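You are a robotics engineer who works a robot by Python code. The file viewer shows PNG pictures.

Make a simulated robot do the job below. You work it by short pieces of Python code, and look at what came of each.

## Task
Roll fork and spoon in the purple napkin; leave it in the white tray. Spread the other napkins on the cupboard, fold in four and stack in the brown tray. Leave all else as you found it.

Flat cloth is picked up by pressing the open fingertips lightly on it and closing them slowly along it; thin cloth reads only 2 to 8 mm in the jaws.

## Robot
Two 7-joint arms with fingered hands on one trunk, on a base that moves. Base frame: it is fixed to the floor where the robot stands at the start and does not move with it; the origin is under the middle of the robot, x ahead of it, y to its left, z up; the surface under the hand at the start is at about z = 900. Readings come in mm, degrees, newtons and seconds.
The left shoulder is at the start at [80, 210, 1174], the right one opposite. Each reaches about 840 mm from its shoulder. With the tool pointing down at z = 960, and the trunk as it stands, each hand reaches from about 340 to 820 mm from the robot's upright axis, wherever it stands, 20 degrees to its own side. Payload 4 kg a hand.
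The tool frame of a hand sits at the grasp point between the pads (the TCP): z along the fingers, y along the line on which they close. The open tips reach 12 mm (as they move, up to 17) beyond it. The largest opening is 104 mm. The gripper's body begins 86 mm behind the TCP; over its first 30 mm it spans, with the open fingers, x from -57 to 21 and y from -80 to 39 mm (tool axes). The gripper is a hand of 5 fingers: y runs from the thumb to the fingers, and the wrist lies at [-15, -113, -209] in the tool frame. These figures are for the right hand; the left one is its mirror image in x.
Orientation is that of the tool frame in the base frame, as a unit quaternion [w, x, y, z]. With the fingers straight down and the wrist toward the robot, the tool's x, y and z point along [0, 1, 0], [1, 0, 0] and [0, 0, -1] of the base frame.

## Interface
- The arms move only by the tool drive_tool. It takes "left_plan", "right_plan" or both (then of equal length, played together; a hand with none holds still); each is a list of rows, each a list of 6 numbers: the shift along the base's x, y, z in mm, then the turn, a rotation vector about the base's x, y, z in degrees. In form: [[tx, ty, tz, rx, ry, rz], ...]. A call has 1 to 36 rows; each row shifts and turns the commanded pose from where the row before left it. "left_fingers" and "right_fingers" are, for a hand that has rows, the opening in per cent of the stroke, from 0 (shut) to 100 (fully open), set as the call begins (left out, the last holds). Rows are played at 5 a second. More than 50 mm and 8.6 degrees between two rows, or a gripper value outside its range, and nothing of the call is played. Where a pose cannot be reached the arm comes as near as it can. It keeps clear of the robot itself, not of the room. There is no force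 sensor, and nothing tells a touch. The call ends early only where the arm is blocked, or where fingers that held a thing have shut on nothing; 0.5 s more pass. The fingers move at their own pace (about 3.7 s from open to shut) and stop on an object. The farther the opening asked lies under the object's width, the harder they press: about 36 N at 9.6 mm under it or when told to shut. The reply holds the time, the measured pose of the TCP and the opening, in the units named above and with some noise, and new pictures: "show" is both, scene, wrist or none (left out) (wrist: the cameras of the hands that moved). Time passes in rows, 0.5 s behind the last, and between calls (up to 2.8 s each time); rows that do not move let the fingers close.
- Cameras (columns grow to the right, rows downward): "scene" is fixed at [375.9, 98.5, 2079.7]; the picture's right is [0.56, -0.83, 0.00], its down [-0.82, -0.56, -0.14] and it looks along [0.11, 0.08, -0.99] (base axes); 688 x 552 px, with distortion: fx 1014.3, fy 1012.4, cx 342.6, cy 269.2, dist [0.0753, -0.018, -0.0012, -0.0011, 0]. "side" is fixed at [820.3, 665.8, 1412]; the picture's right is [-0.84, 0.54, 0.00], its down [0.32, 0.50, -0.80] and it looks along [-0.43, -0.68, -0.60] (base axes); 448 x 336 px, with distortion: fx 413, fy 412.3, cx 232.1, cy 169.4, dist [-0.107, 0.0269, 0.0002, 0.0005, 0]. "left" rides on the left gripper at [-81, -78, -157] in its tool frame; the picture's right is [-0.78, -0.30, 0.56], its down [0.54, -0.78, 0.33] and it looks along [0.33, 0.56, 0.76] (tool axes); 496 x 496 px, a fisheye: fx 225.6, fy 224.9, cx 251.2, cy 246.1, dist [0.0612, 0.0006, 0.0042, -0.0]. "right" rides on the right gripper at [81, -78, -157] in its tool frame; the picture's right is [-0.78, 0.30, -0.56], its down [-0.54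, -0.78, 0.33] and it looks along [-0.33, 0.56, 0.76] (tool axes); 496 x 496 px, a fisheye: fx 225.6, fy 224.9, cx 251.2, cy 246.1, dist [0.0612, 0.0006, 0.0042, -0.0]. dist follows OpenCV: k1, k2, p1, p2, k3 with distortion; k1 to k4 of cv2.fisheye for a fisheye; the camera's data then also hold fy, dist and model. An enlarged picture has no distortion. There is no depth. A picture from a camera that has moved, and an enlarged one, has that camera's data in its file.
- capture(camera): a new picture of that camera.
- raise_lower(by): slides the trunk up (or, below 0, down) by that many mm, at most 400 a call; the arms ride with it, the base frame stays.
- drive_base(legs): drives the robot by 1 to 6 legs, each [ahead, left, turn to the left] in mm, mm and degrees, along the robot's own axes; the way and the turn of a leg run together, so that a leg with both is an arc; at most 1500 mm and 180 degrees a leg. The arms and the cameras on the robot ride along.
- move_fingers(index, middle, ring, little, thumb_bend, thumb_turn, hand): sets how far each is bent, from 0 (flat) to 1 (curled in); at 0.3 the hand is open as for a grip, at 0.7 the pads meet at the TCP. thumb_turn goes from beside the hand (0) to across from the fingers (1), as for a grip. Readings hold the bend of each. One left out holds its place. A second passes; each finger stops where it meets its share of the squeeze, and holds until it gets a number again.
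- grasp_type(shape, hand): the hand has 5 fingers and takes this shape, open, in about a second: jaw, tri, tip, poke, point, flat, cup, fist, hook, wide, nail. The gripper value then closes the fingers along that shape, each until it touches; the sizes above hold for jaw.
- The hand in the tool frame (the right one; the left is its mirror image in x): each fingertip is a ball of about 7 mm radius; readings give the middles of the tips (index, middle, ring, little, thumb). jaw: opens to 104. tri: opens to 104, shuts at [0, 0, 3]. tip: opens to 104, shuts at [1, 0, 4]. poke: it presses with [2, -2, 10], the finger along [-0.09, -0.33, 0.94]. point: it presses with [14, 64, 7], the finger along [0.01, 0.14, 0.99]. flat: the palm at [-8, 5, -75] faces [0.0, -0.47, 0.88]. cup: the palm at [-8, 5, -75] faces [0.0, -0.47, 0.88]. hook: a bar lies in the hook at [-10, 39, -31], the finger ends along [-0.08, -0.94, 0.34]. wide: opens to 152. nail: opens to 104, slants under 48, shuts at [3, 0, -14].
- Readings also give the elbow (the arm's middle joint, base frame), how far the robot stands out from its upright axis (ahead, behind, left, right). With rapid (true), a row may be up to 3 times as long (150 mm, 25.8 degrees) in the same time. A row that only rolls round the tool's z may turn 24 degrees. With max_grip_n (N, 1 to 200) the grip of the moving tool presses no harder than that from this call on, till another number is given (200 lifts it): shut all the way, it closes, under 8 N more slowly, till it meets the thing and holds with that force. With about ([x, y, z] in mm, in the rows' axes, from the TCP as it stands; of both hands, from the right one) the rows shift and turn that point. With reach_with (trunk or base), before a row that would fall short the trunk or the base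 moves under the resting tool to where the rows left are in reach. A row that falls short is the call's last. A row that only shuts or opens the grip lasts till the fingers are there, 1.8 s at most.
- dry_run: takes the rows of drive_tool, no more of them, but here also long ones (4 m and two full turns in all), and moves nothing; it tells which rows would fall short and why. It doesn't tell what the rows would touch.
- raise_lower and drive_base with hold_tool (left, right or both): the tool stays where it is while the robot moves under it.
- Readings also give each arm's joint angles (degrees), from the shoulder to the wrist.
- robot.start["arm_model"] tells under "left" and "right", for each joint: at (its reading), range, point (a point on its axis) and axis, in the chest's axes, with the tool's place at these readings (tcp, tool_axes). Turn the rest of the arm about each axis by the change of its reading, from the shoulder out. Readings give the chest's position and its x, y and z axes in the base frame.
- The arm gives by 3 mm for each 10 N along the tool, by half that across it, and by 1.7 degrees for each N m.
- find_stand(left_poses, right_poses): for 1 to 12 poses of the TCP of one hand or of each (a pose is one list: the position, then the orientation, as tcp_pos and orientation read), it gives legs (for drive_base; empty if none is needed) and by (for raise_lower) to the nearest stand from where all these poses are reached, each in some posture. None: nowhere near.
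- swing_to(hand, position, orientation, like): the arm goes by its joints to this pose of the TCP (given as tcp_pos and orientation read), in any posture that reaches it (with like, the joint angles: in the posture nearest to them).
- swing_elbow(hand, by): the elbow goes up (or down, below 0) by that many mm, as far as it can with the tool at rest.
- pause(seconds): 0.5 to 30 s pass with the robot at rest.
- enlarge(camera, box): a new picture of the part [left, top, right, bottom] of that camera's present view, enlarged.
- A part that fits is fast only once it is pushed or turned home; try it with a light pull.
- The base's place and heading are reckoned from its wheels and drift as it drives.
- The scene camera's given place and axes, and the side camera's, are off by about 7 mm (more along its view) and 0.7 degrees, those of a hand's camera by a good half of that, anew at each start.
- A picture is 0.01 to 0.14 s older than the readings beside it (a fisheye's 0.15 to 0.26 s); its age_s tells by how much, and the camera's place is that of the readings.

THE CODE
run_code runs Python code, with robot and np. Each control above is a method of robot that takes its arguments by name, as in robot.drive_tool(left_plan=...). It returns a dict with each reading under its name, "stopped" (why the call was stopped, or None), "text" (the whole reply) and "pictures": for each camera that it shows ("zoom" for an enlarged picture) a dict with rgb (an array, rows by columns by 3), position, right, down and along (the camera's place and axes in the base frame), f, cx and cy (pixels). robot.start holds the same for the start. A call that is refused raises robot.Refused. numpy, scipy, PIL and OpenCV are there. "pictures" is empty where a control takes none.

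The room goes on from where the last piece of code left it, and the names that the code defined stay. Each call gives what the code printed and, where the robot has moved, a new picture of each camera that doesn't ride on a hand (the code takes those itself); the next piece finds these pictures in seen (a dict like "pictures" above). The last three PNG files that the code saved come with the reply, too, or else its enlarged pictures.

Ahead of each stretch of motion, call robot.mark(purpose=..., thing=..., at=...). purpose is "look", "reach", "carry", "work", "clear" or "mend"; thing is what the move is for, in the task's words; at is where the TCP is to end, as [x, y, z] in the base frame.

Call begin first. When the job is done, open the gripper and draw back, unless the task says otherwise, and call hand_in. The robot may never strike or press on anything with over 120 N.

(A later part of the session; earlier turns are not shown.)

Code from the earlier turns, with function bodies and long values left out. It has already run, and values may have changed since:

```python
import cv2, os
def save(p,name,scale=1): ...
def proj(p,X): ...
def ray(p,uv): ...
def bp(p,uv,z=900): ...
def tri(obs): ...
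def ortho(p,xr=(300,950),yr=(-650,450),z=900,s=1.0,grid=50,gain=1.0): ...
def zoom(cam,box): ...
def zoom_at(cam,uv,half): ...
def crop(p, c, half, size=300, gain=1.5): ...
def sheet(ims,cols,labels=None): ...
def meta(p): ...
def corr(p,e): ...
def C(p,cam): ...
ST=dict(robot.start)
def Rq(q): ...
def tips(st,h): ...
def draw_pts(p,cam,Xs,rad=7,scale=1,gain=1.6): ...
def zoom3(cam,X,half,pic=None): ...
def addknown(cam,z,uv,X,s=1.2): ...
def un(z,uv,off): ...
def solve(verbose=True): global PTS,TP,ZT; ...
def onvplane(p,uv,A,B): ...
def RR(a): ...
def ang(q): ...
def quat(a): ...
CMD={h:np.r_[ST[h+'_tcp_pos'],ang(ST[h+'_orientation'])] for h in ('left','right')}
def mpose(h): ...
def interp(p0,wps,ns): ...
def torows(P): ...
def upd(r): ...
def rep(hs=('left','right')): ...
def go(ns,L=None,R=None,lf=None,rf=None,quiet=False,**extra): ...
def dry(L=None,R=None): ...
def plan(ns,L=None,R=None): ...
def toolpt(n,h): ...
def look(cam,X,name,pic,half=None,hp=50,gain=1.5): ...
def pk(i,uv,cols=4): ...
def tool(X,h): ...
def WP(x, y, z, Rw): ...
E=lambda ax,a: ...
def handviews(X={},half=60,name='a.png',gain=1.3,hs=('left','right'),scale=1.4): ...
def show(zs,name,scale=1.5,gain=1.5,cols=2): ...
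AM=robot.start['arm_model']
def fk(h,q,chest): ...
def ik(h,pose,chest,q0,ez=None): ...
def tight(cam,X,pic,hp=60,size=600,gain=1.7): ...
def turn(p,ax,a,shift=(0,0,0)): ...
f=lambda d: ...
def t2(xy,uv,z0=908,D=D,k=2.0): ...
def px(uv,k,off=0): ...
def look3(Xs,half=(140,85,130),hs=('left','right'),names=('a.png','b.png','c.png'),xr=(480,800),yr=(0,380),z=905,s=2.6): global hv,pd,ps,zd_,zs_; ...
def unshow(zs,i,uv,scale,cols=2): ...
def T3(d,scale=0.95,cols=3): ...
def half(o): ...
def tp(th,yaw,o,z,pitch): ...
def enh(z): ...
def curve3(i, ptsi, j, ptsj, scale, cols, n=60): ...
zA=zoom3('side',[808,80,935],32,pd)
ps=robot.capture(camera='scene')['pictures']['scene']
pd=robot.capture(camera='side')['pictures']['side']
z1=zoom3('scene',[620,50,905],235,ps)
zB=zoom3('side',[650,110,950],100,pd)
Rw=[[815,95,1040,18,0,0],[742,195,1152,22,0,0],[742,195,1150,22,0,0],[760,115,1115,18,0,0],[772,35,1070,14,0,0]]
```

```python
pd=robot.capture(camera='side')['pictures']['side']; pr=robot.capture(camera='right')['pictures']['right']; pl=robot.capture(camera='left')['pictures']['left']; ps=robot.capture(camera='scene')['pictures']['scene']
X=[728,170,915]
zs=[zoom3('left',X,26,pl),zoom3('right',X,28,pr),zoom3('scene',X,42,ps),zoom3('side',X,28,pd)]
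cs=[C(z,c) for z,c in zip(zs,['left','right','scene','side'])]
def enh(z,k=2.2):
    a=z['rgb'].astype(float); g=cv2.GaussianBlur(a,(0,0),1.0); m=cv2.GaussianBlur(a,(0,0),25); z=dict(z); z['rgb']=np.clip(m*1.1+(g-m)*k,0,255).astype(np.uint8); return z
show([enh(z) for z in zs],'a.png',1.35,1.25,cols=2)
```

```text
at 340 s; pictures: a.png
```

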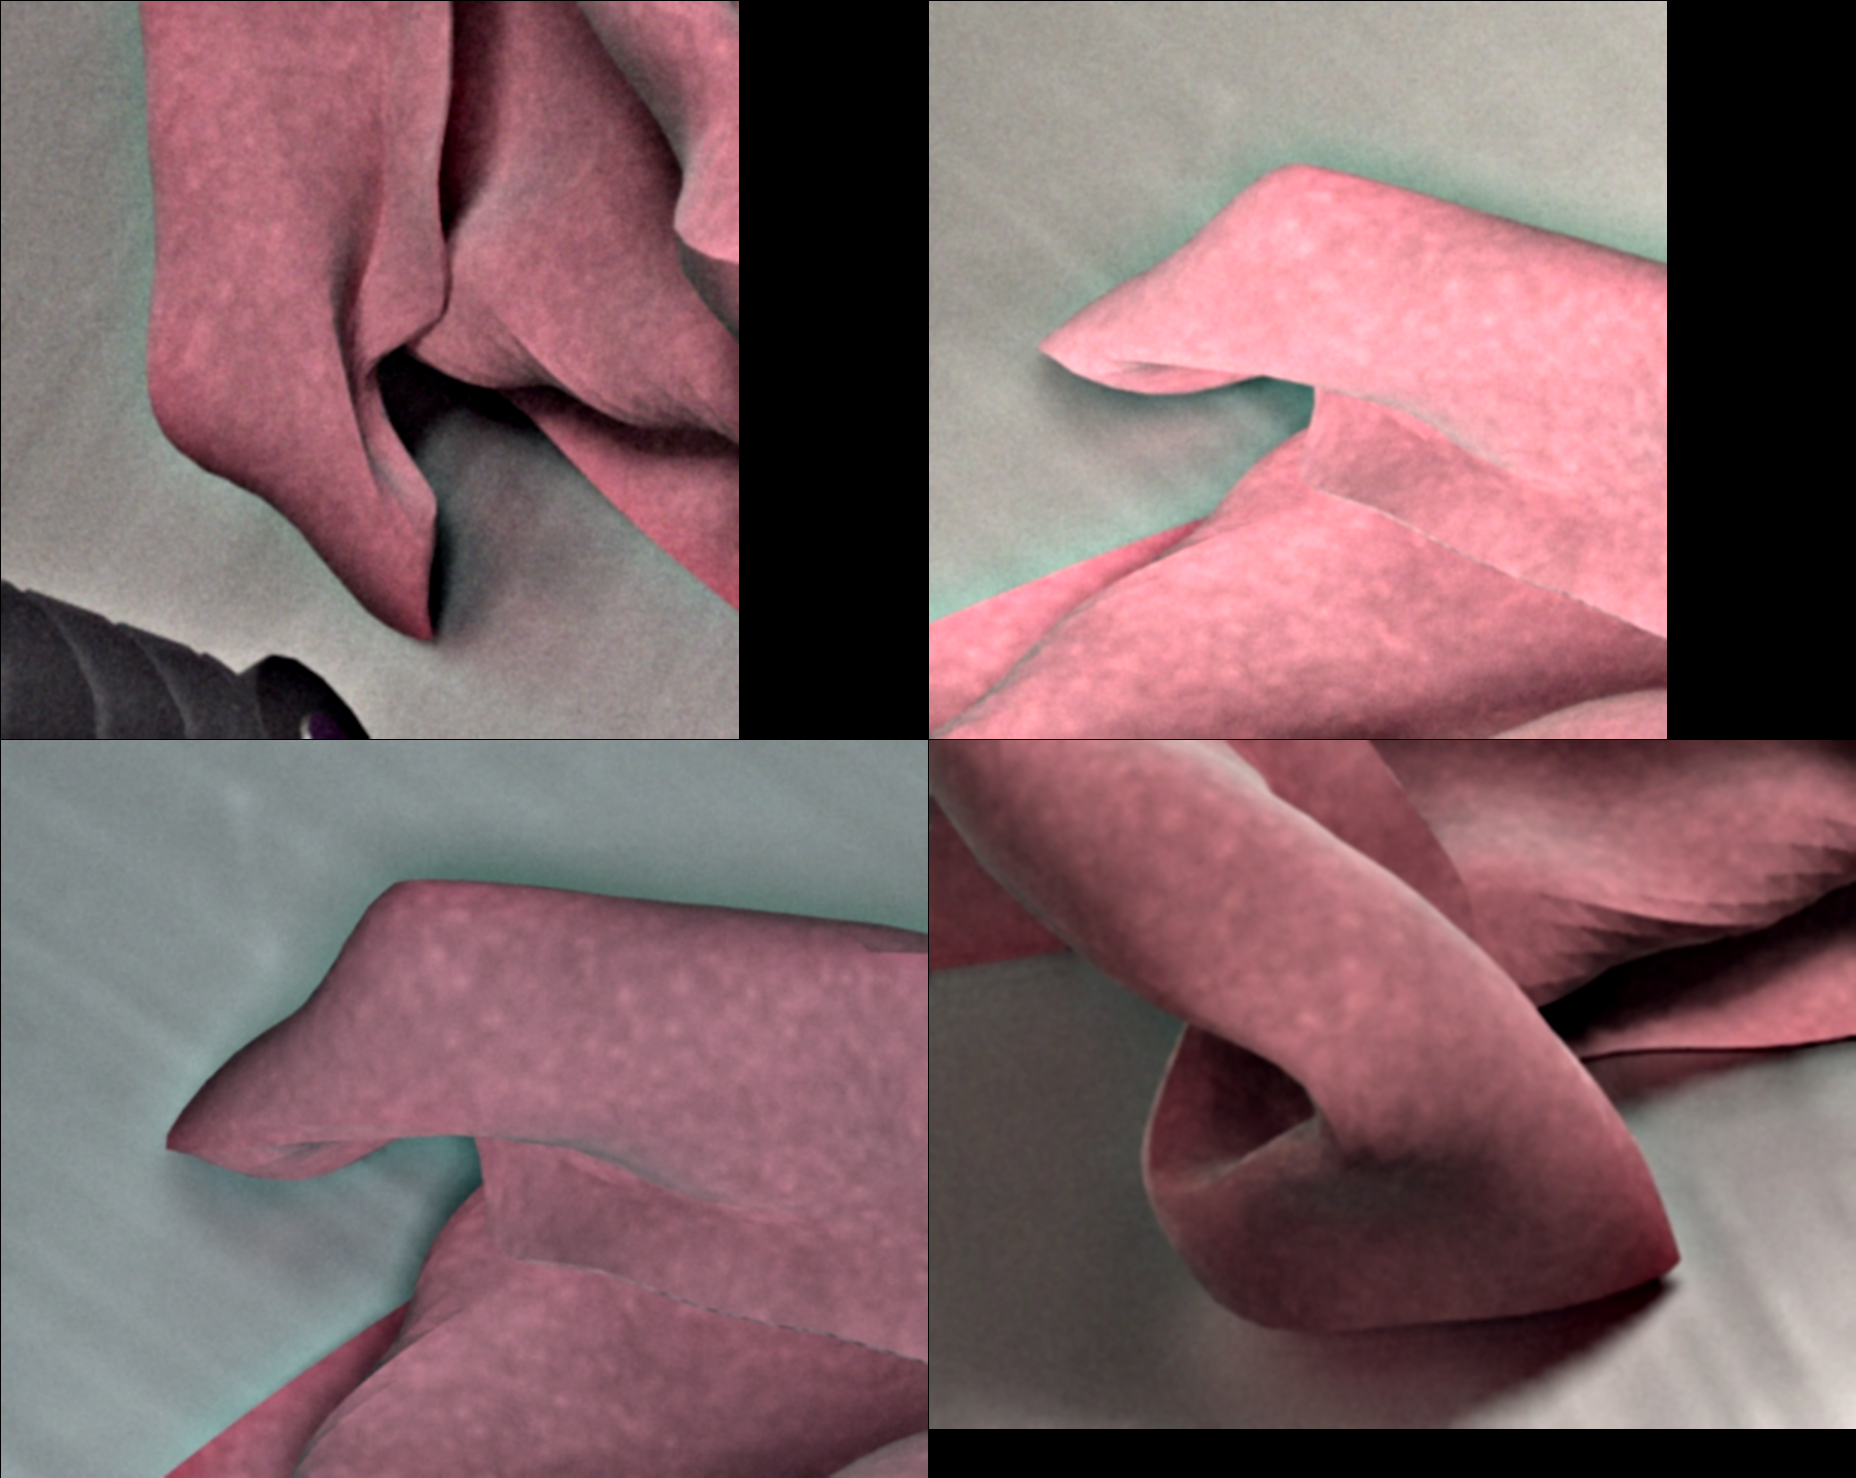

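```python
print('tip',T3({0:(431,640),1:(1038,347),2:(167,1147),3:(1680,1260)},1.35,2))
print('bulge',T3({0:(436,497),1:(1165,393),2:(290,1179)},1.35,2))
print('kink',T3({0:(443,315),1:(1310,487),2:(510,1255)},1.35,2))
print('under',T3({0:(378,362),1:(1314,388),2:(478,1137)},1.35,2))
print('elbow',T3({0:(158,415),1:(1297,165),2:(400,882)},1.35,2))
print('mouth',T3({3:(1315,1110),2:(310,1000)},1.35,2))
for uv in [(1500,1318),(1290,1330),(1160,1215)]: print(bp(cs[3],unshow(zs,3,uv,1.35,2),904).round(0))
ch=np.array(ST['chest position'])
for yaw in (30,40,50): print(yaw,ik('left',np.array([720,190,913,yaw,0,0.]),ch,[28,53,-73,78,10,-83,73]))
print(AM['left']['range'])
```

```text
tip (array([709.6, 196. , 902.5]), [0.4, 0.6, 0.2, 0.2])
bulge (array([712.6, 180.9, 910.8]), [0.6, 1.1, 1.6])
kink (array([715.2, 158.8, 921.1]), [2.1, 1.5, 1.0])
under (array([723.8, 168. , 920.4]), [0.6, 0.8, 0.6])
elbow (array([738.6, 188.2, 935.5]), [0.2, 0.6, 0.7])
mouth (array([732. , 187.1, 928.9]), [8.0, 8.0])
[728. 195. 904.]
[747. 185. 904.]
[753. 163. 904.]
30 (array([ 37.,  49., -75.,  89.,  13., -89.,  70.]), 0.0, array([ 411.,  357., 1053.]))
40 (array([ 32.,  49., -72.,  86.,  10., -95.,  79.]), 0.0, array([ 423.,  341., 1052.]))
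50 (array([  27.,   49.,  -69.,   83.,    9., -101.,   87.]), 0.0, array([ 435.,  326., 1054.]))
[[-107.0, 107.0], [-66.0, 124.0], [-147.0, 147.0], [2.0, 147.0], [-164.0, 164.0], [-115.0, 115.0], [-172.0, 172.0]]
at 340 s; pictures: none, as the robot has not moved
```

```python
Lw=[[660,255,990,0,0,0],[715,195,970,38,0,0],[721,189,948,45,0,0]]
Rw=[[779,20,1045,14,0,0],[785,5,1020,14,0,0],[785,5,1020,14,0,0]]
r=dry(L=Lw,R=Rw)
robot.mark(purpose='reach',thing='pink napkin far left corner',at=[721,189,913])
go([5,6,3],L=Lw,R=Rw,lf=35)
pd=robot.capture(camera='side')['pictures']['side']; pl=robot.capture(camera='left')['pictures']['left']
X=[722,185,915]
zs=[zoom3('left',X,45,pl),zoom3('side',X,28,pd)]; cs=[C(z,c) for z,c in zip(zs,['left','side'])]
T=tips(ST,'left')[[0,1,4]]; print(T); T2=T.copy(); T2[:,2]=909.5
sheet([draw_pts(zs[0],'left',T2,scale=1.6,gain=1.2),draw_pts(zs[1],'side',T2,scale=1.77,gain=1.6)],2).save('b.png')
```

```text
every row is in reach
left fingertips at the last pose, as now bent (base frame): [[750.0, 204.0, 943.0], [737.0, 216.0, 943.0], [699.0, 202.0, 1002.0], [690.0, 209.0, 1009.0], [699.0, 166.0, 944.0]]
right fingertips at the last pose, as now bent (base frame): [[788.0, 16.0, 1014.0], [792.0, -1.0, 1014.0], [788.0, -20.0, 1084.0], [790.0, -32.0, 1089.0], [777.0, 3.0, 1015.0]]
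left pose [722.3 189.4 947.3  45.2  -0.1   0. ] err [ 1.3  0.4 -0.7  0.2 -0.1  0. ] w 35.5 bend [0.56, 0.56, 0.95, 0.96, 0.57, 1.0] 
   J [26.8, 50.3, -64.6, 87.4, 8.3, -103.5, 79.0] elbow [437.0, 327.0, 1055.0]
right pose [ 786.3    5.2 1018.5   14.     0.2    0.1] err [ 1.3  0.2 -1.5 -0.   0.2  0.1] w 0.0 bend [0.69, 0.7, 1.0, 1.0, 0.7, 1.0] 
   J [11.7, 75.9, -74.3, 70.1, 46.8, -71.3, 42.8] elbow [522.0, -289.0, 1174.0]
t 344.3 stopped None chest [166.9, -0.2, 1252.8]
[[745.8 200.3 942.7]
 [733.2 213.  943.3]
 [703.4 170.5 944.2]]
at 344 s; pictures: scene, side, b.png
```

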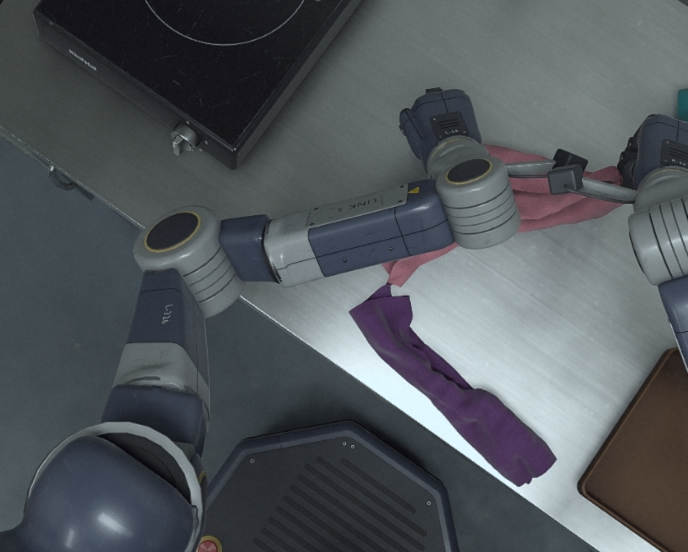

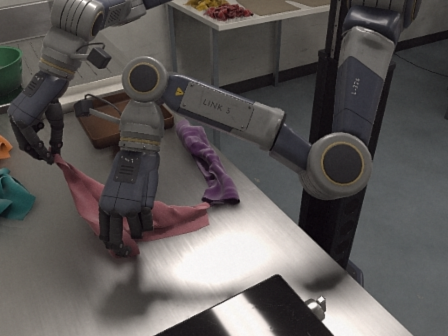

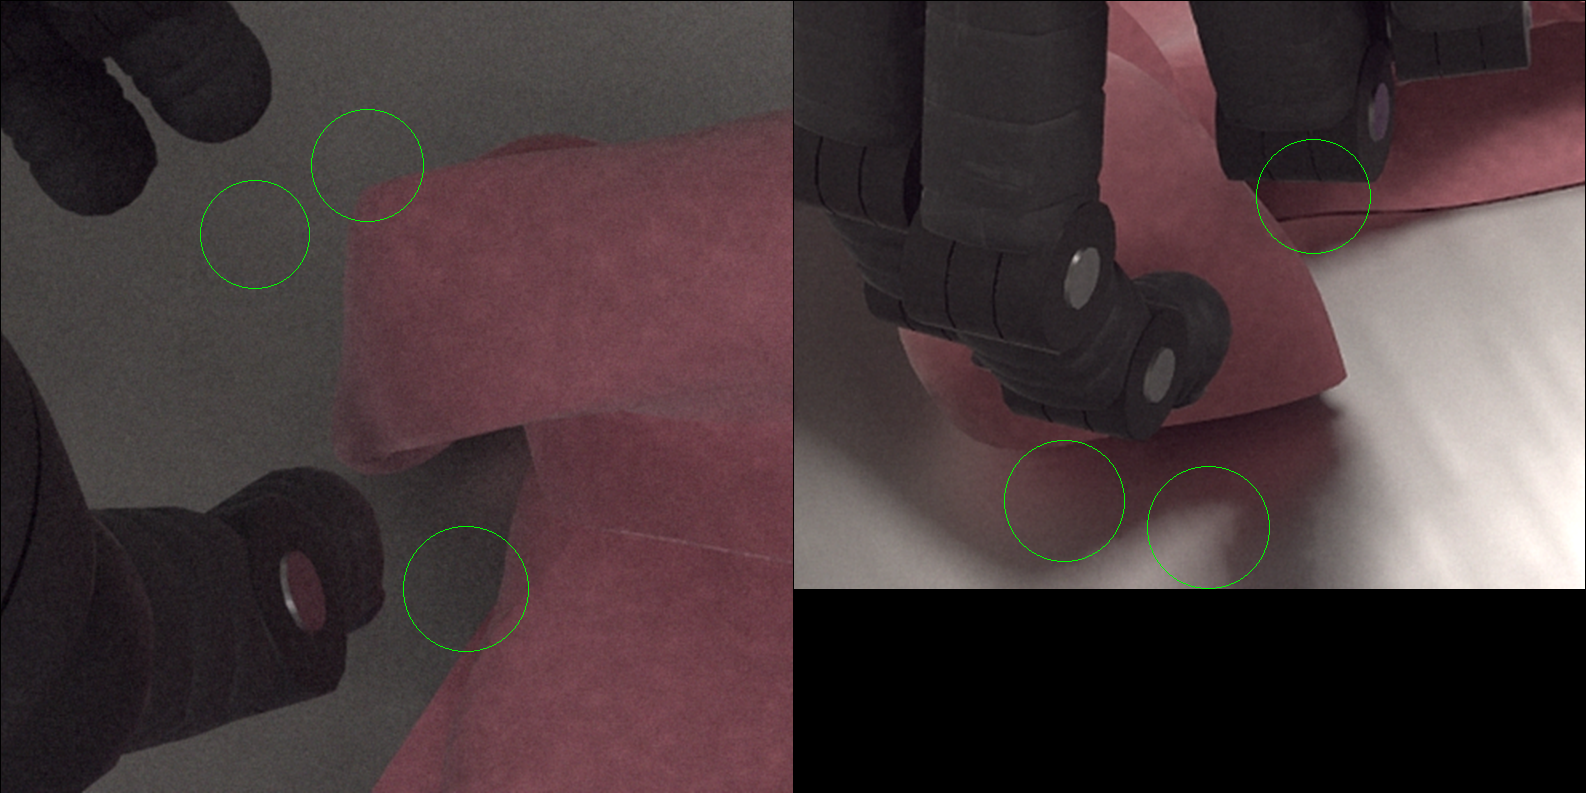

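```python
go([3],L=[[719.5,189,914.5,45,-0.5,0]],quiet=True)
go([8],L=[[719,188.5,914.5,45,-0.5,0]],lf=0,max_grip_n=8)
robot.mark(purpose='work',thing='pink napkin',at=[712,215,975])
go([4],L=[[712,212,970,25,0,0]])
pd=robot.capture(camera='side')['pictures']['side']; pl=robot.capture(camera='left')['pictures']['left']; pr=robot.capture(camera='right')['pictures']['right']
X=[715,190,950]
zs=[zoom3('left',X,70,pl),zoom3('side',X,45,pd),zoom3('right',X,45,pr)]
show(zs,'b.png',1.3,1.4,cols=3)
```

```text
left pose [720.  188.5 914.5  45.2  -0.6   0. ] err [ 1.   0.   0.   0.2 -0.1  0. ] w 0.0 bend [0.67, 0.69, 1.0, 1.0, 0.32, 1.0] 
   J [28.1, 47.1, -68.0, 85.7, 5.9, -99.3, 81.2] elbow [424.0, 326.0, 1043.0]
t 348.9 stopped None chest [166.7, -0.2, 1252.9]
left pose [712.9 213.  970.   25.    0.1   0.1] err [0.9 1.  0.  0.  0.1 0.1] w 0.0 bend [0.67, 0.69, 1.0, 1.0, 0.32, 1.0] 
   J [40.0, 50.2, -67.1, 97.6, 16.2, -94.4, 57.9] elbow [404.0, 368.0, 1055.0]
t 350.3 stopped None chest [166.8, -0.0, 1252.9]
at 351 s; pictures: scene, side, b.png
```

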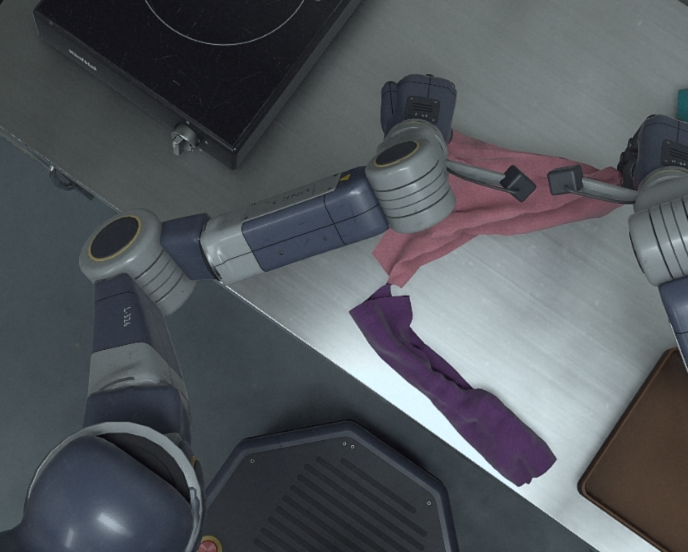

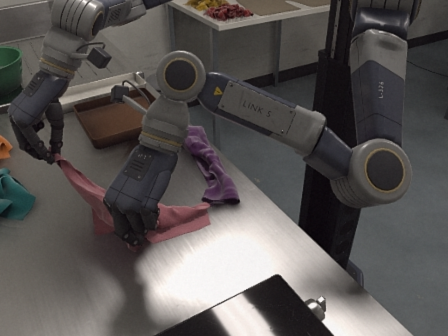

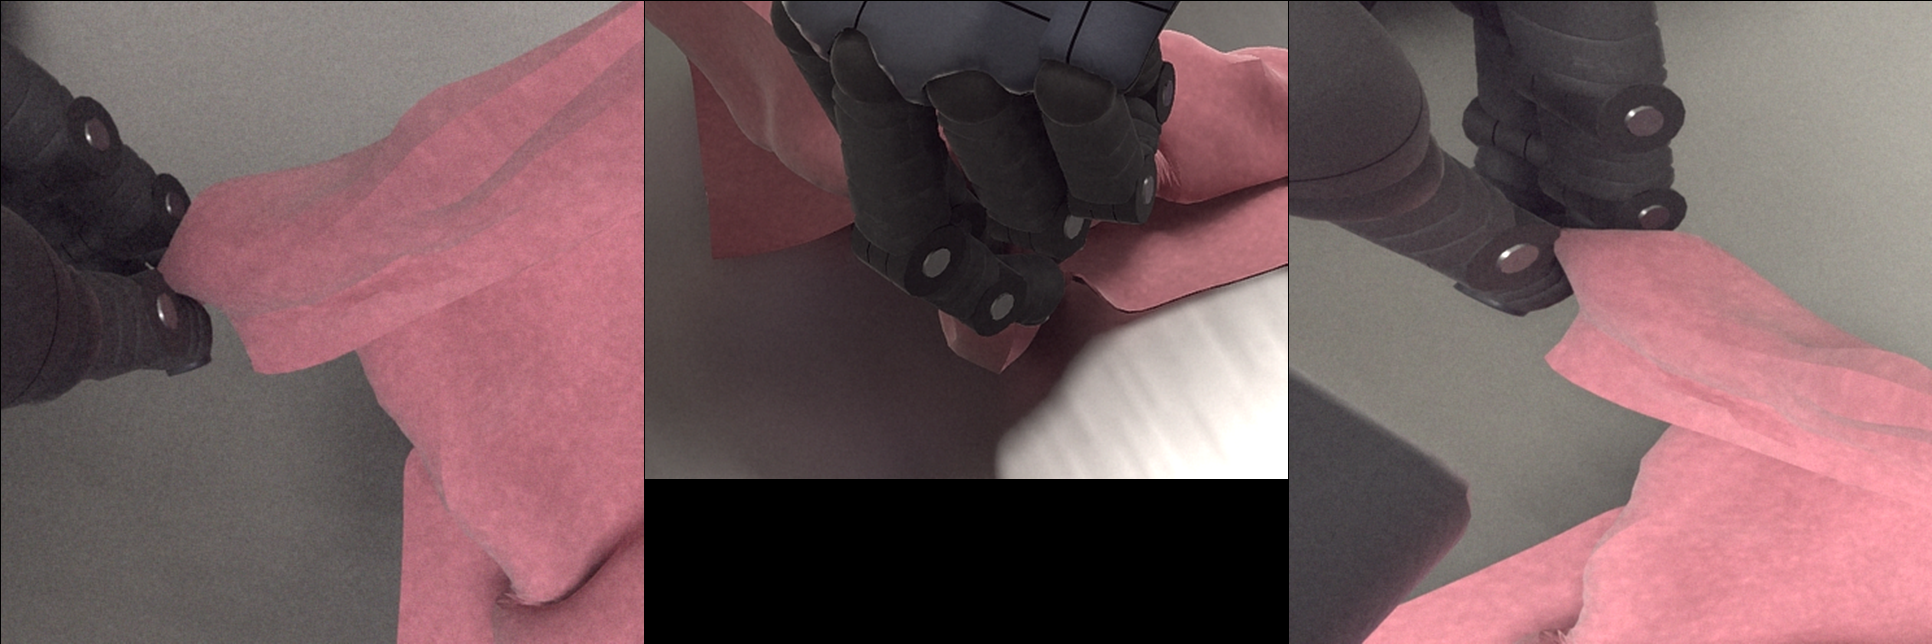

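```python
print(CMD, mpose('left'), mpose('right'))
look3([720,150,940], xr=(440,900), yr=(-120,340))
```

```text
{'left': array([712., 212., 970.,  25.,   0.,   0.]), 'right': array([ 785.,    5., 1020.,   14.,    0.,    0.])} [712.9 213.  970.   25.    0.1   0.1] [ 786.1    5.1 1018.6   14.1    0.2    0.1]
at 351 s; pictures: a.png, b.png, c.png
```

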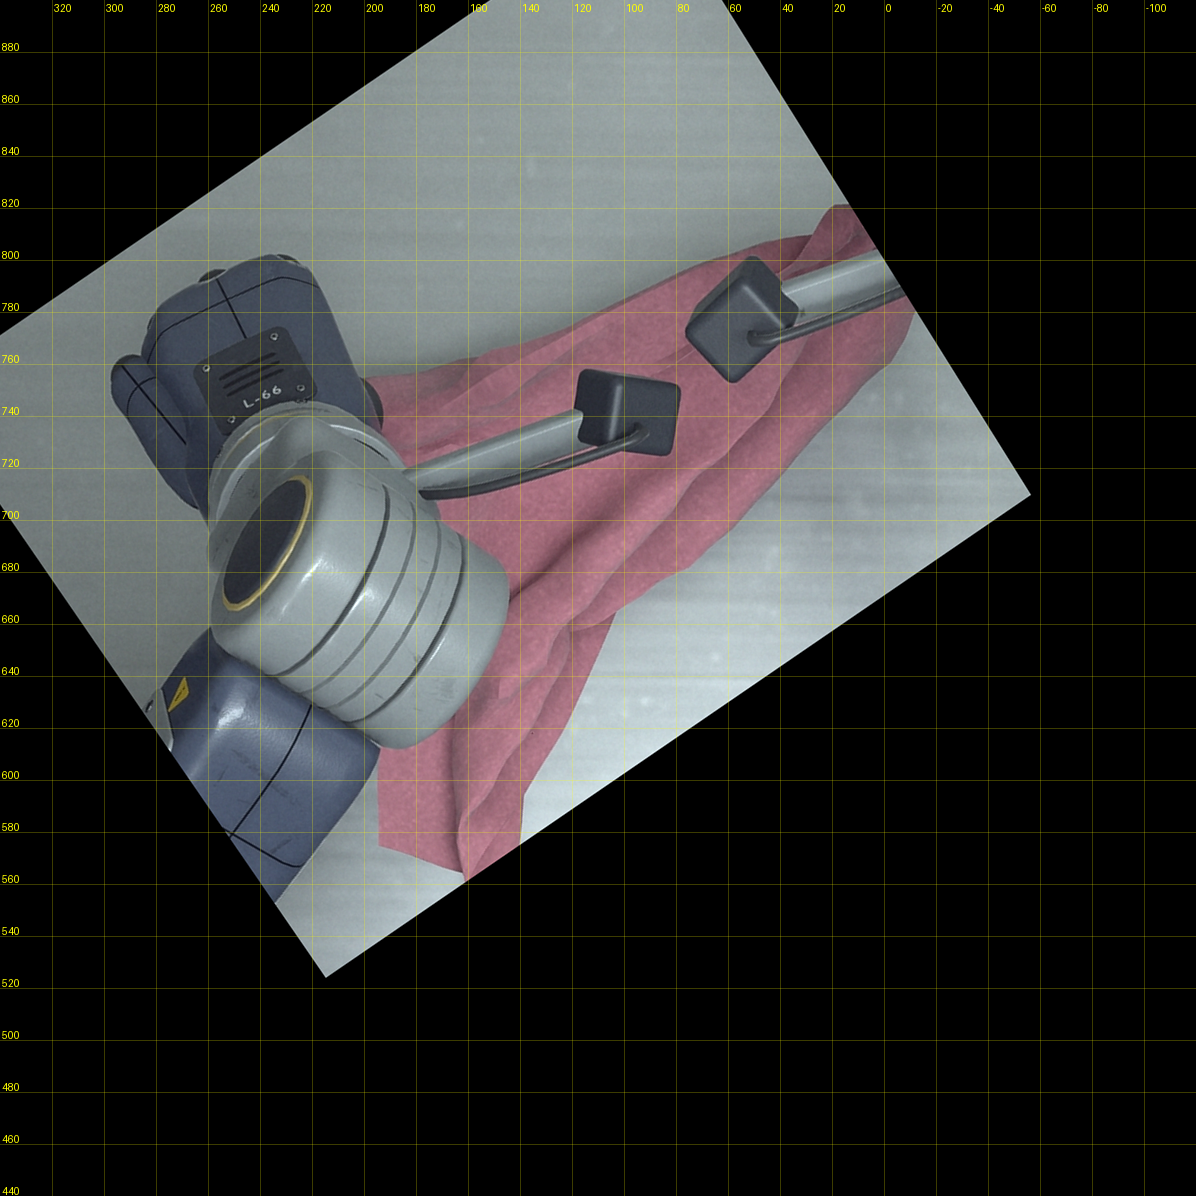

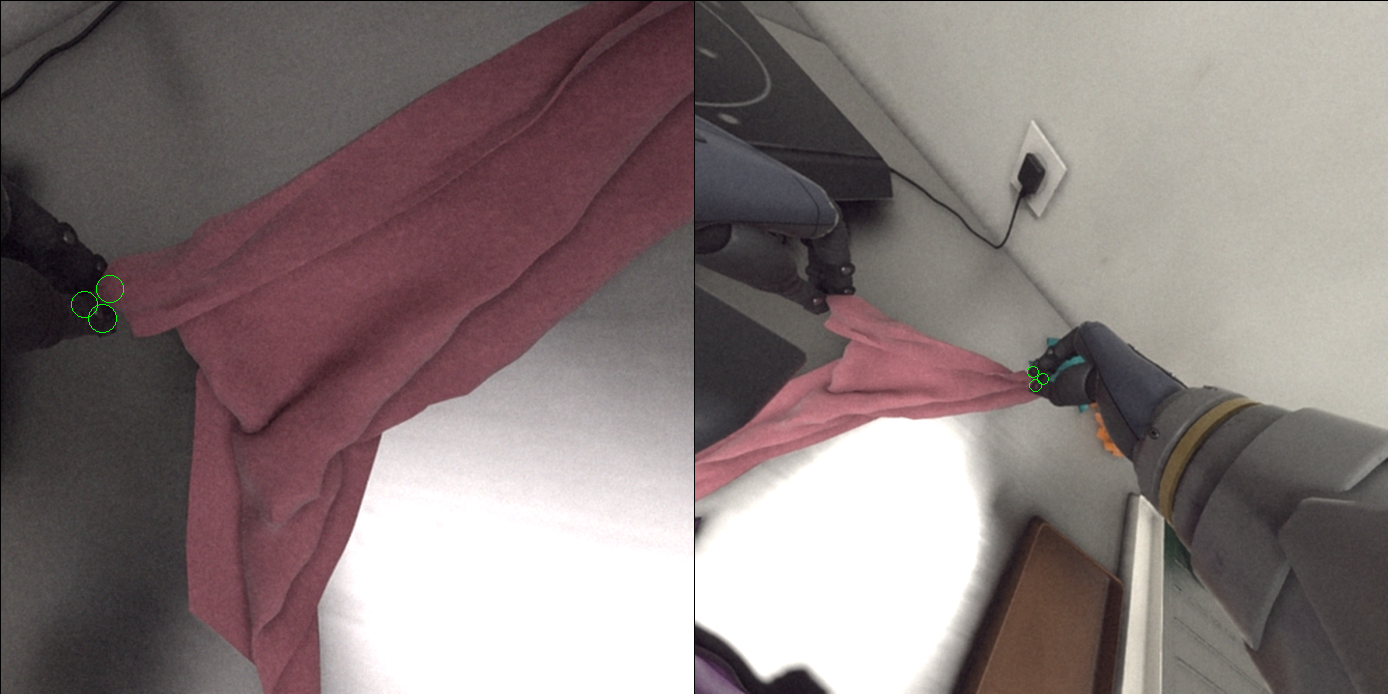

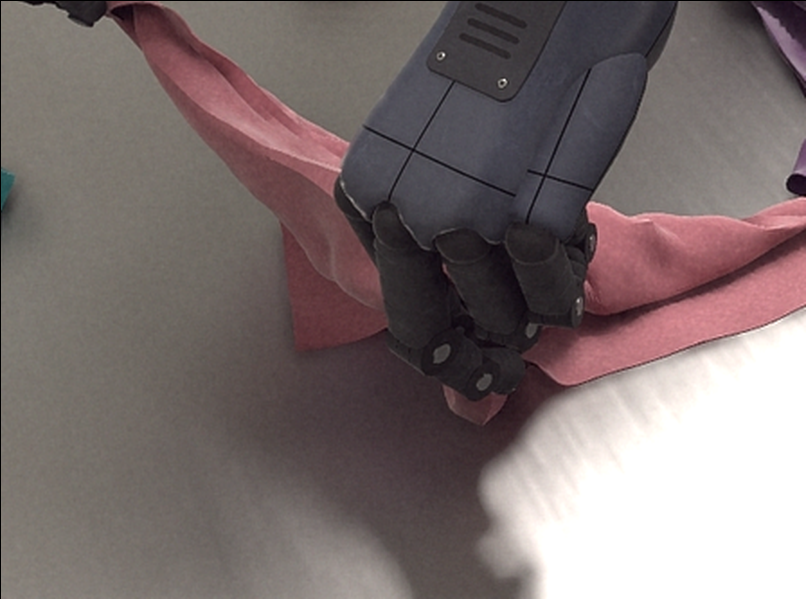

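```python
print(ST['left'] if 'left' in ST else ST.keys()) if False else None
print(ST['text'])
X=[712,212,960]
pl=robot.capture(camera='left')['pictures']['left']; pr=robot.capture(camera='right')['pictures']['right']
zs=[zoom3('left',X,50,pl),zoom3('right',X,45,pr),zoom3('side',X,35,pd)]
cs=[C(zs[0],'left'),C(zs[1],'right'),C(zs[2],'side')]
show(zs,'a.png',0.95,1.9,3)
```

```text
clock: 350.3
left_tcp_pos: [712.9, 213.0, 970.0]
left_orientation: [-0.001, 0.537, 0.843, 0.0]
left_gripper_width: 0.0
left_shape: tri
left_bend: [0.67, 0.69, 1.0, 1.0, 0.32, 1.0]
left_fingertips: [[-8.9, 5.3, 5.5], [8.3, 5.8, 6.0], [25.3, -4.0, -66.4], [36.9, -5.4, -69.8], [0.2, -6.9, 4.8]]
left_joint angles: [40.0, 50.2, -67.1, 97.6, 16.2, -94.4, 57.9]
left_elbow: [404.0, 368.0, 1055.0]
right_tcp_pos: [786.1, 5.1, 1018.6]
right_orientation: [-0.002, 0.615, 0.789, -0.001]
right_gripper_width: 0.0
right_shape: tri
right_bend: [0.69, 0.7, 1.0, 1.0, 0.7, 1.0]
right_fingertips: [[10.2, 3.6, 4.9], [-7.5, 3.9, 5.6], [-24.7, -4.4, -65.1], [-36.8, -4.4, -70.5], [1.1, -10.2, 4.2]]
right_joint angles: [11.8, 75.9, -74.3, 70.1, 46.8, -71.3, 42.7]
right_elbow: [522.0, -289.0, 1174.0]
left joints allow a turn about the tool's z of: [210.0, -40.0]
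trunk travel left (down, up): [-628.0, 212.0]
robot x, y, heading: [165.1, -0.8, -0.1]
stands out: [670.0, 270.0, 440.0, 360.0]
chest position: [166.8, -0.0, 1252.9]
chest axes: [[1.0, -0.0024, -0.0032], [0.0024, 1.0, -0.0005], [0.0032, 0.0005, 1.0]]
at 351 s; pictures: a.png
```

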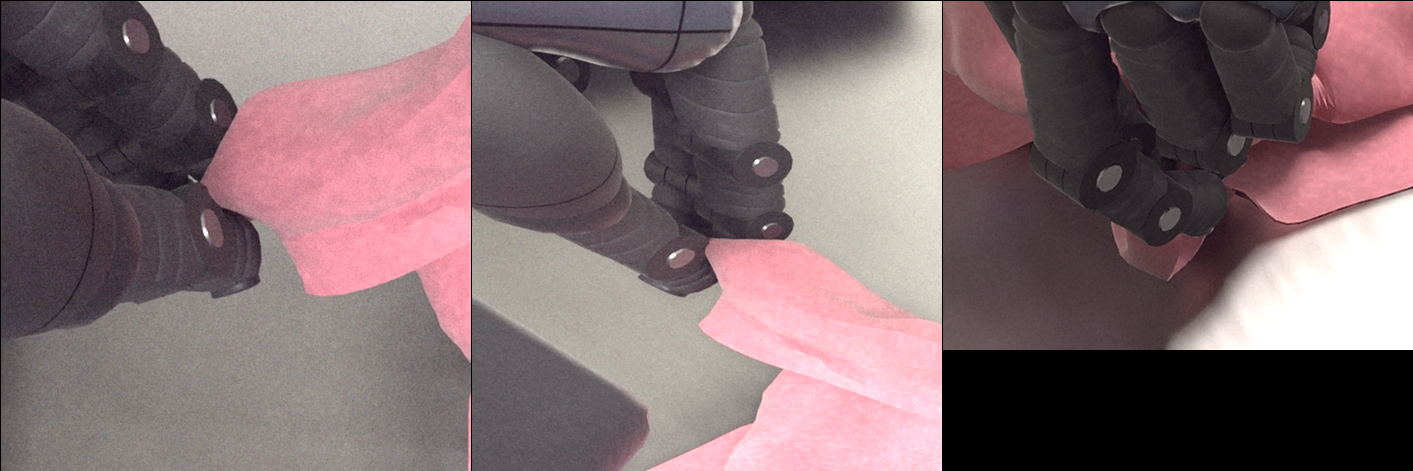

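```python
robot.mark(purpose='work',thing='pink napkin: hang it from two corners to spread it',at=[545,226,1150])
L=[[650,220,1070,12,0,0],[545,226,1150,-2,0,0]]; R=[[700,-3,1110,12,0,0],[572,-8,1176,10,0,0]]
print(dry(L=L,R=R))
go([7,8],L=L,R=R)
look3([570,110,1030], half=(170,130,200), xr=(440,900), yr=(-120,340))
```

```text
every row is in reach
left fingertips at the last pose, as now bent (base frame): [[551.0, 217.0, 1144.0], [552.0, 234.0, 1143.0], [543.0, 251.0, 1215.0], [542.0, 263.0, 1219.0], [539.0, 226.0, 1144.0]]
right fingertips at the last pose, as now bent (base frame): [[576.0, 3.0, 1170.0], [578.0, -14.0, 1170.0], [574.0, -33.0, 1240.0], [575.0, -45.0, 1245.0], [563.0, -10.0, 1171.0]]
{'stopped': None, 'text': 'every row is in reach\nleft fingertips at the last pose, as now bent (base frame): [[551.0, 217.0, 1144.0], [552.0, 234.0, 1143.0], [543.0, 251.0, 1215.0], [542.0, 263.0, 1219.0], [539.0, 226.0, 1144.0]]\nright fingertips at the last pose, as now bent (base frame): [[576.0, 3.0, 1170.0], [578.0, -14.0, 1170.0], [574.0, -33.0, 1240.0], [575.0, -45.0, 1245.0], [563.0, -10.0, 1171.0]]', 'every row is in reach': '', 'left fingertips at the last pose, as now bent (base frame)': [[551.0, 217.0, 1144.0], [552.0, 234.0, 1143.0], [543.0, 251.0, 1215.0], [542.0, 263.0, 1219.0], [539.0, 226.0, 1144.0]], 'right fingertips at the last pose, as now bent (base frame)': [[576.0, 3.0, 1170.0], [578.0, -14.0, 1170.0], [574.0, -33.0, 1240.0], [575.0, -45.0, 1245.0], [563.0, -10.0, 1171.0]], 'pictures': {}}
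left pose [ 545.9  226.6 1149.7   -1.8   -0.1   -0.1] err [ 0.9  0.6 -0.3  0.2 -0.1 -0.1] w 0.0 bend [0.68, 0.69, 1.0, 1.0, 0.32, 1.0] 
   J [66.8, 83.0, -52.8, 129.9, 76.1, -102.3, 51.5] elbow [346.0, 488.0, 1204.0]
right pose [ 573.5   -8.  1174.7    9.9   -0.2   -0. ] err [ 1.5  0.  -1.3 -0.1 -0.2 -0. ] w 0.0 bend [0.69, 0.7, 1.0, 1.0, 0.7, 1.0] 
   J [19.7, 101.6, -66.8, 111.4, 71.8, -101.4, 77.5] elbow [514.0, -328.0, 1305.0]
t 354.4 stopped None chest [165.6, 0.4, 1252.4]
at 355 s; pictures: scene, side, a.png, b.png, c.png
```

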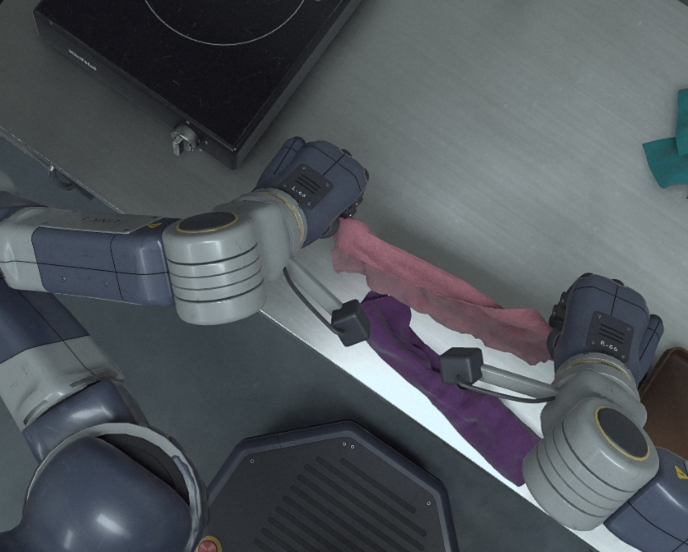

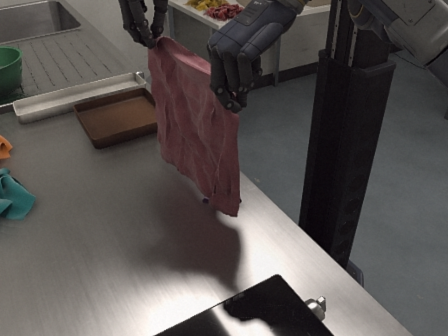

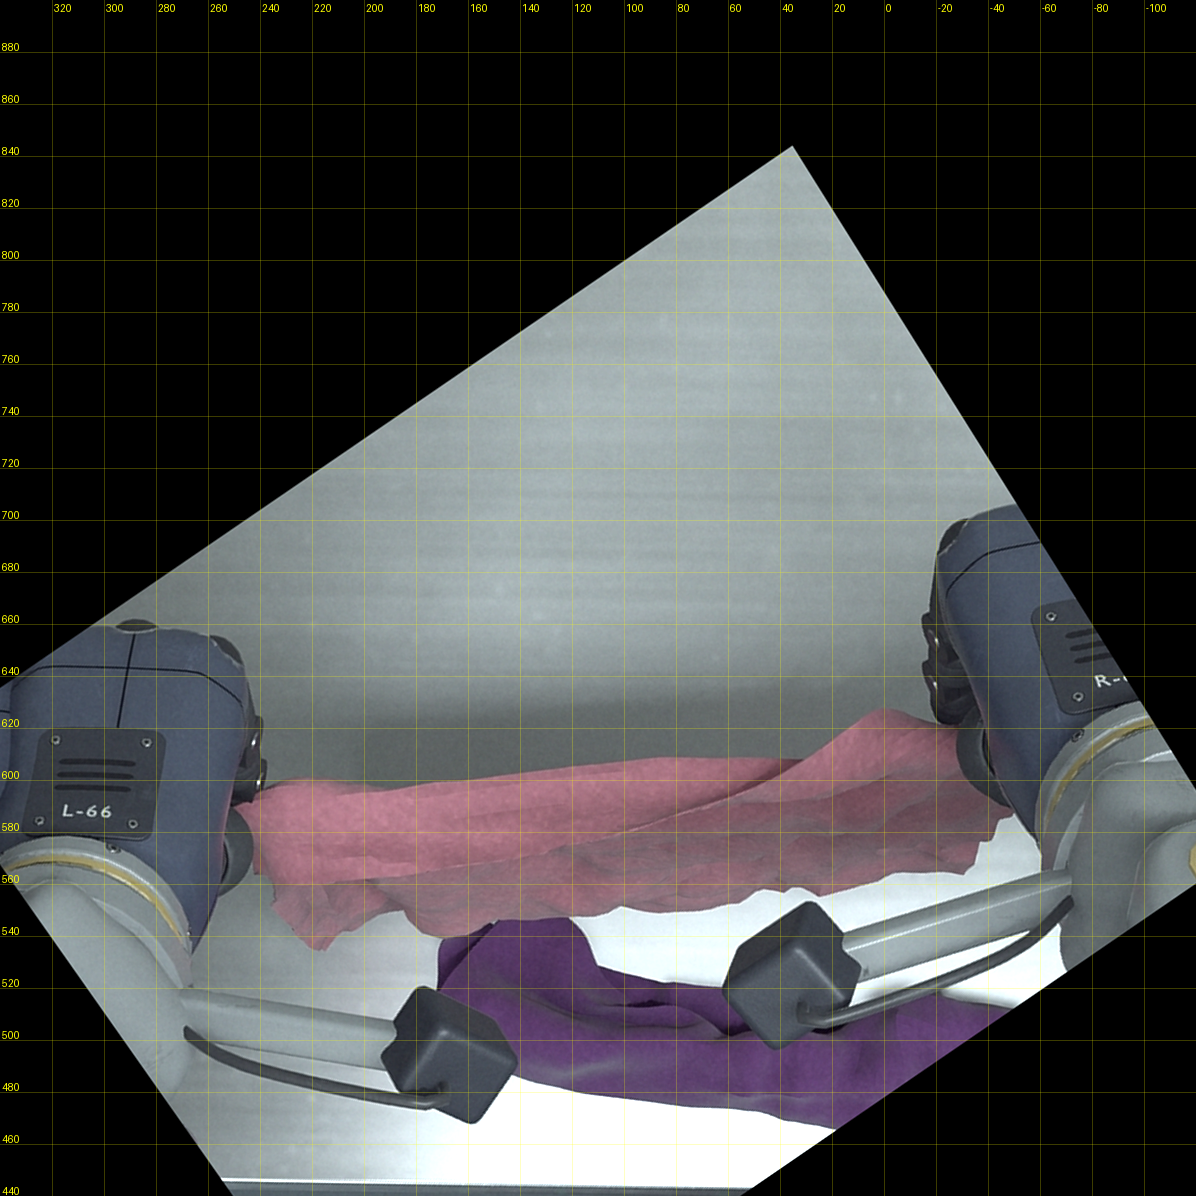

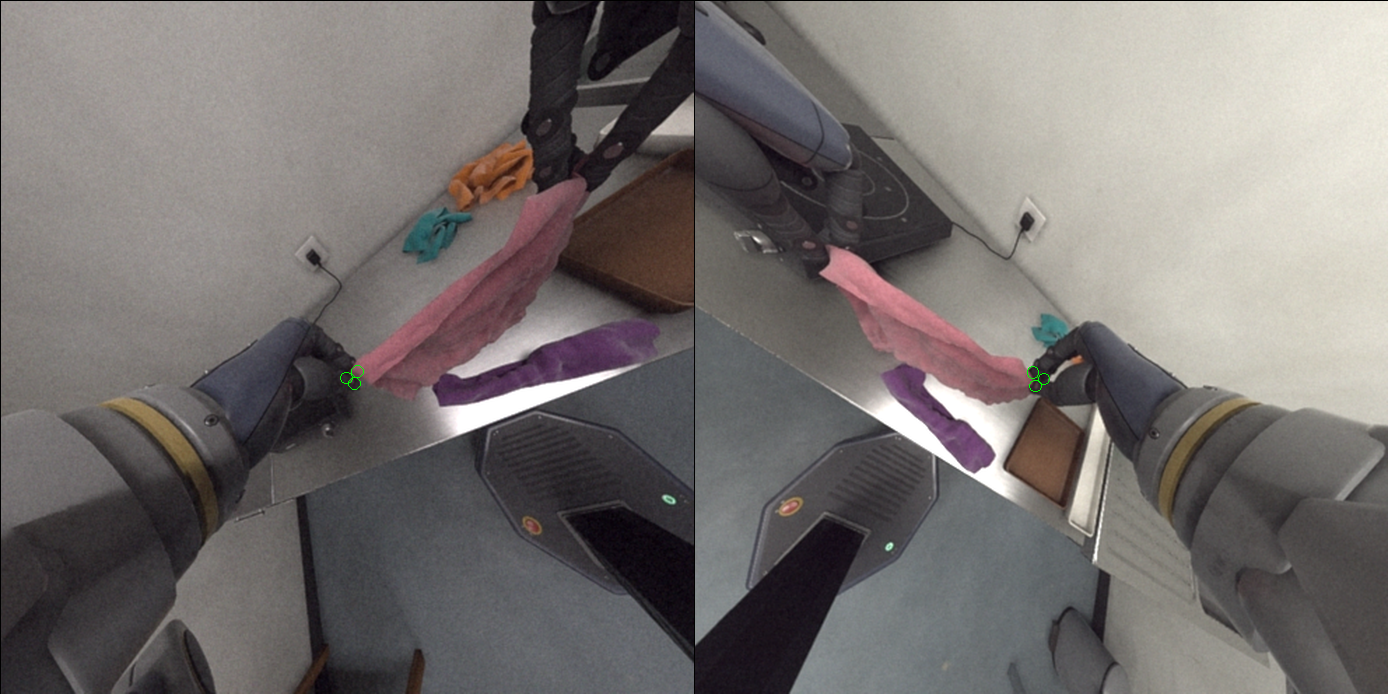

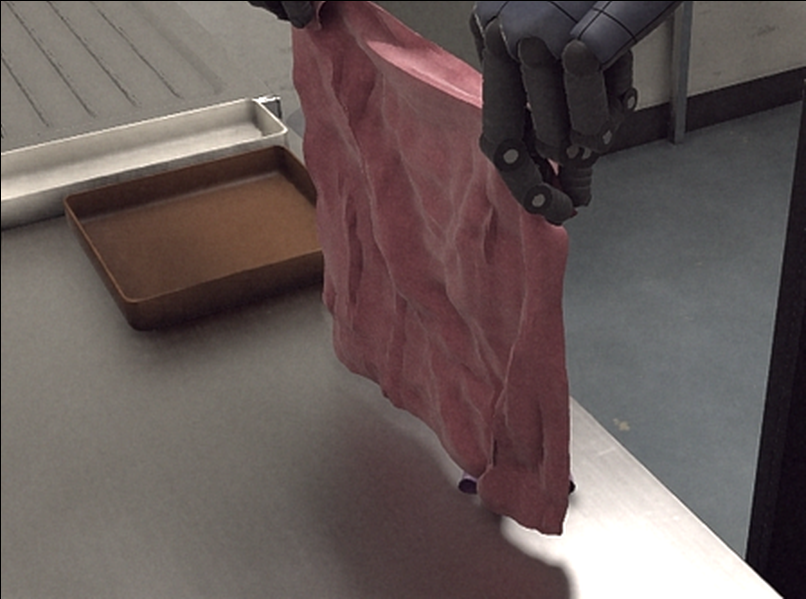

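```python
robot.mark(purpose='work',thing='pink napkin: spread it on the cupboard',at=[775,280,930])
L=[[588,236,1141,4,0,0],[660,252,1110,10,0,0],[722,266,1055,14,0,0],[763,276,988,14,0,0],[778,281,934,14,0,0]]
R=[[636,-3,1160,12,0,0],[717,14,1124,14,0,0],[783,28,1066,14,0,0],[827,38,994,14,0,0],[843,42,934,14,0,0]]
print(dry(L=L,R=R)['text'][:80])
go([4,4,4,4,4],L=L,R=R)
look3([690,110,905], half=(200,130,200), xr=(440,900), yr=(-120,340))
```

```text
every row is in reach
left fingertips at the last pose, as now bent (base frame): [[786.0, 273.0, 929.0], [783.0, 290.0, 928.0], [769.0, 304.0, 1000.0], [765.0, 316.0, 1004.0], [772.0, 279.0, 929.0]]
right fingertips at the last pose, as now bent (base frame): [[846.0, 53.0, 928.0], [850.0, 36.0, 928.0], [847.0, 17.0, 998.0], [849.0, 5.0, 1003.0], [835.0, 40.0, 929.0]]
every row is in reach
left fingertips at the last pose, as now bent (base frame)
left pose [777.9 280.8 932.8  14.    0.2   0. ] err [-0.1 -0.2 -1.2 -0.   0.2  0. ] w 0.0 bend [0.68, 0.69, 1.0, 1.0, 0.32, 1.0] 
   J [49.2, 66.7, -84.8, 79.5, 39.0, -64.5, 49.4] elbow [408.0, 430.0, 1133.0]
right pose [844.4  42.5 932.5  13.9   0.2   0. ] err [ 1.4  0.5 -1.5 -0.1  0.2  0. ] w 0.0 bend [0.69, 0.7, 1.0, 1.0, 0.7, 1.0] 
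   J [-2.0, 75.7, -85.1, 41.8, 54.1, -51.6, 39.3] elbow [533.0, -221.0, 1178.0]
t 359.5 stopped None chest [167.0, 0.6, 1253.7]
at 360 s; pictures: scene, side, a.png, b.png, c.png
```

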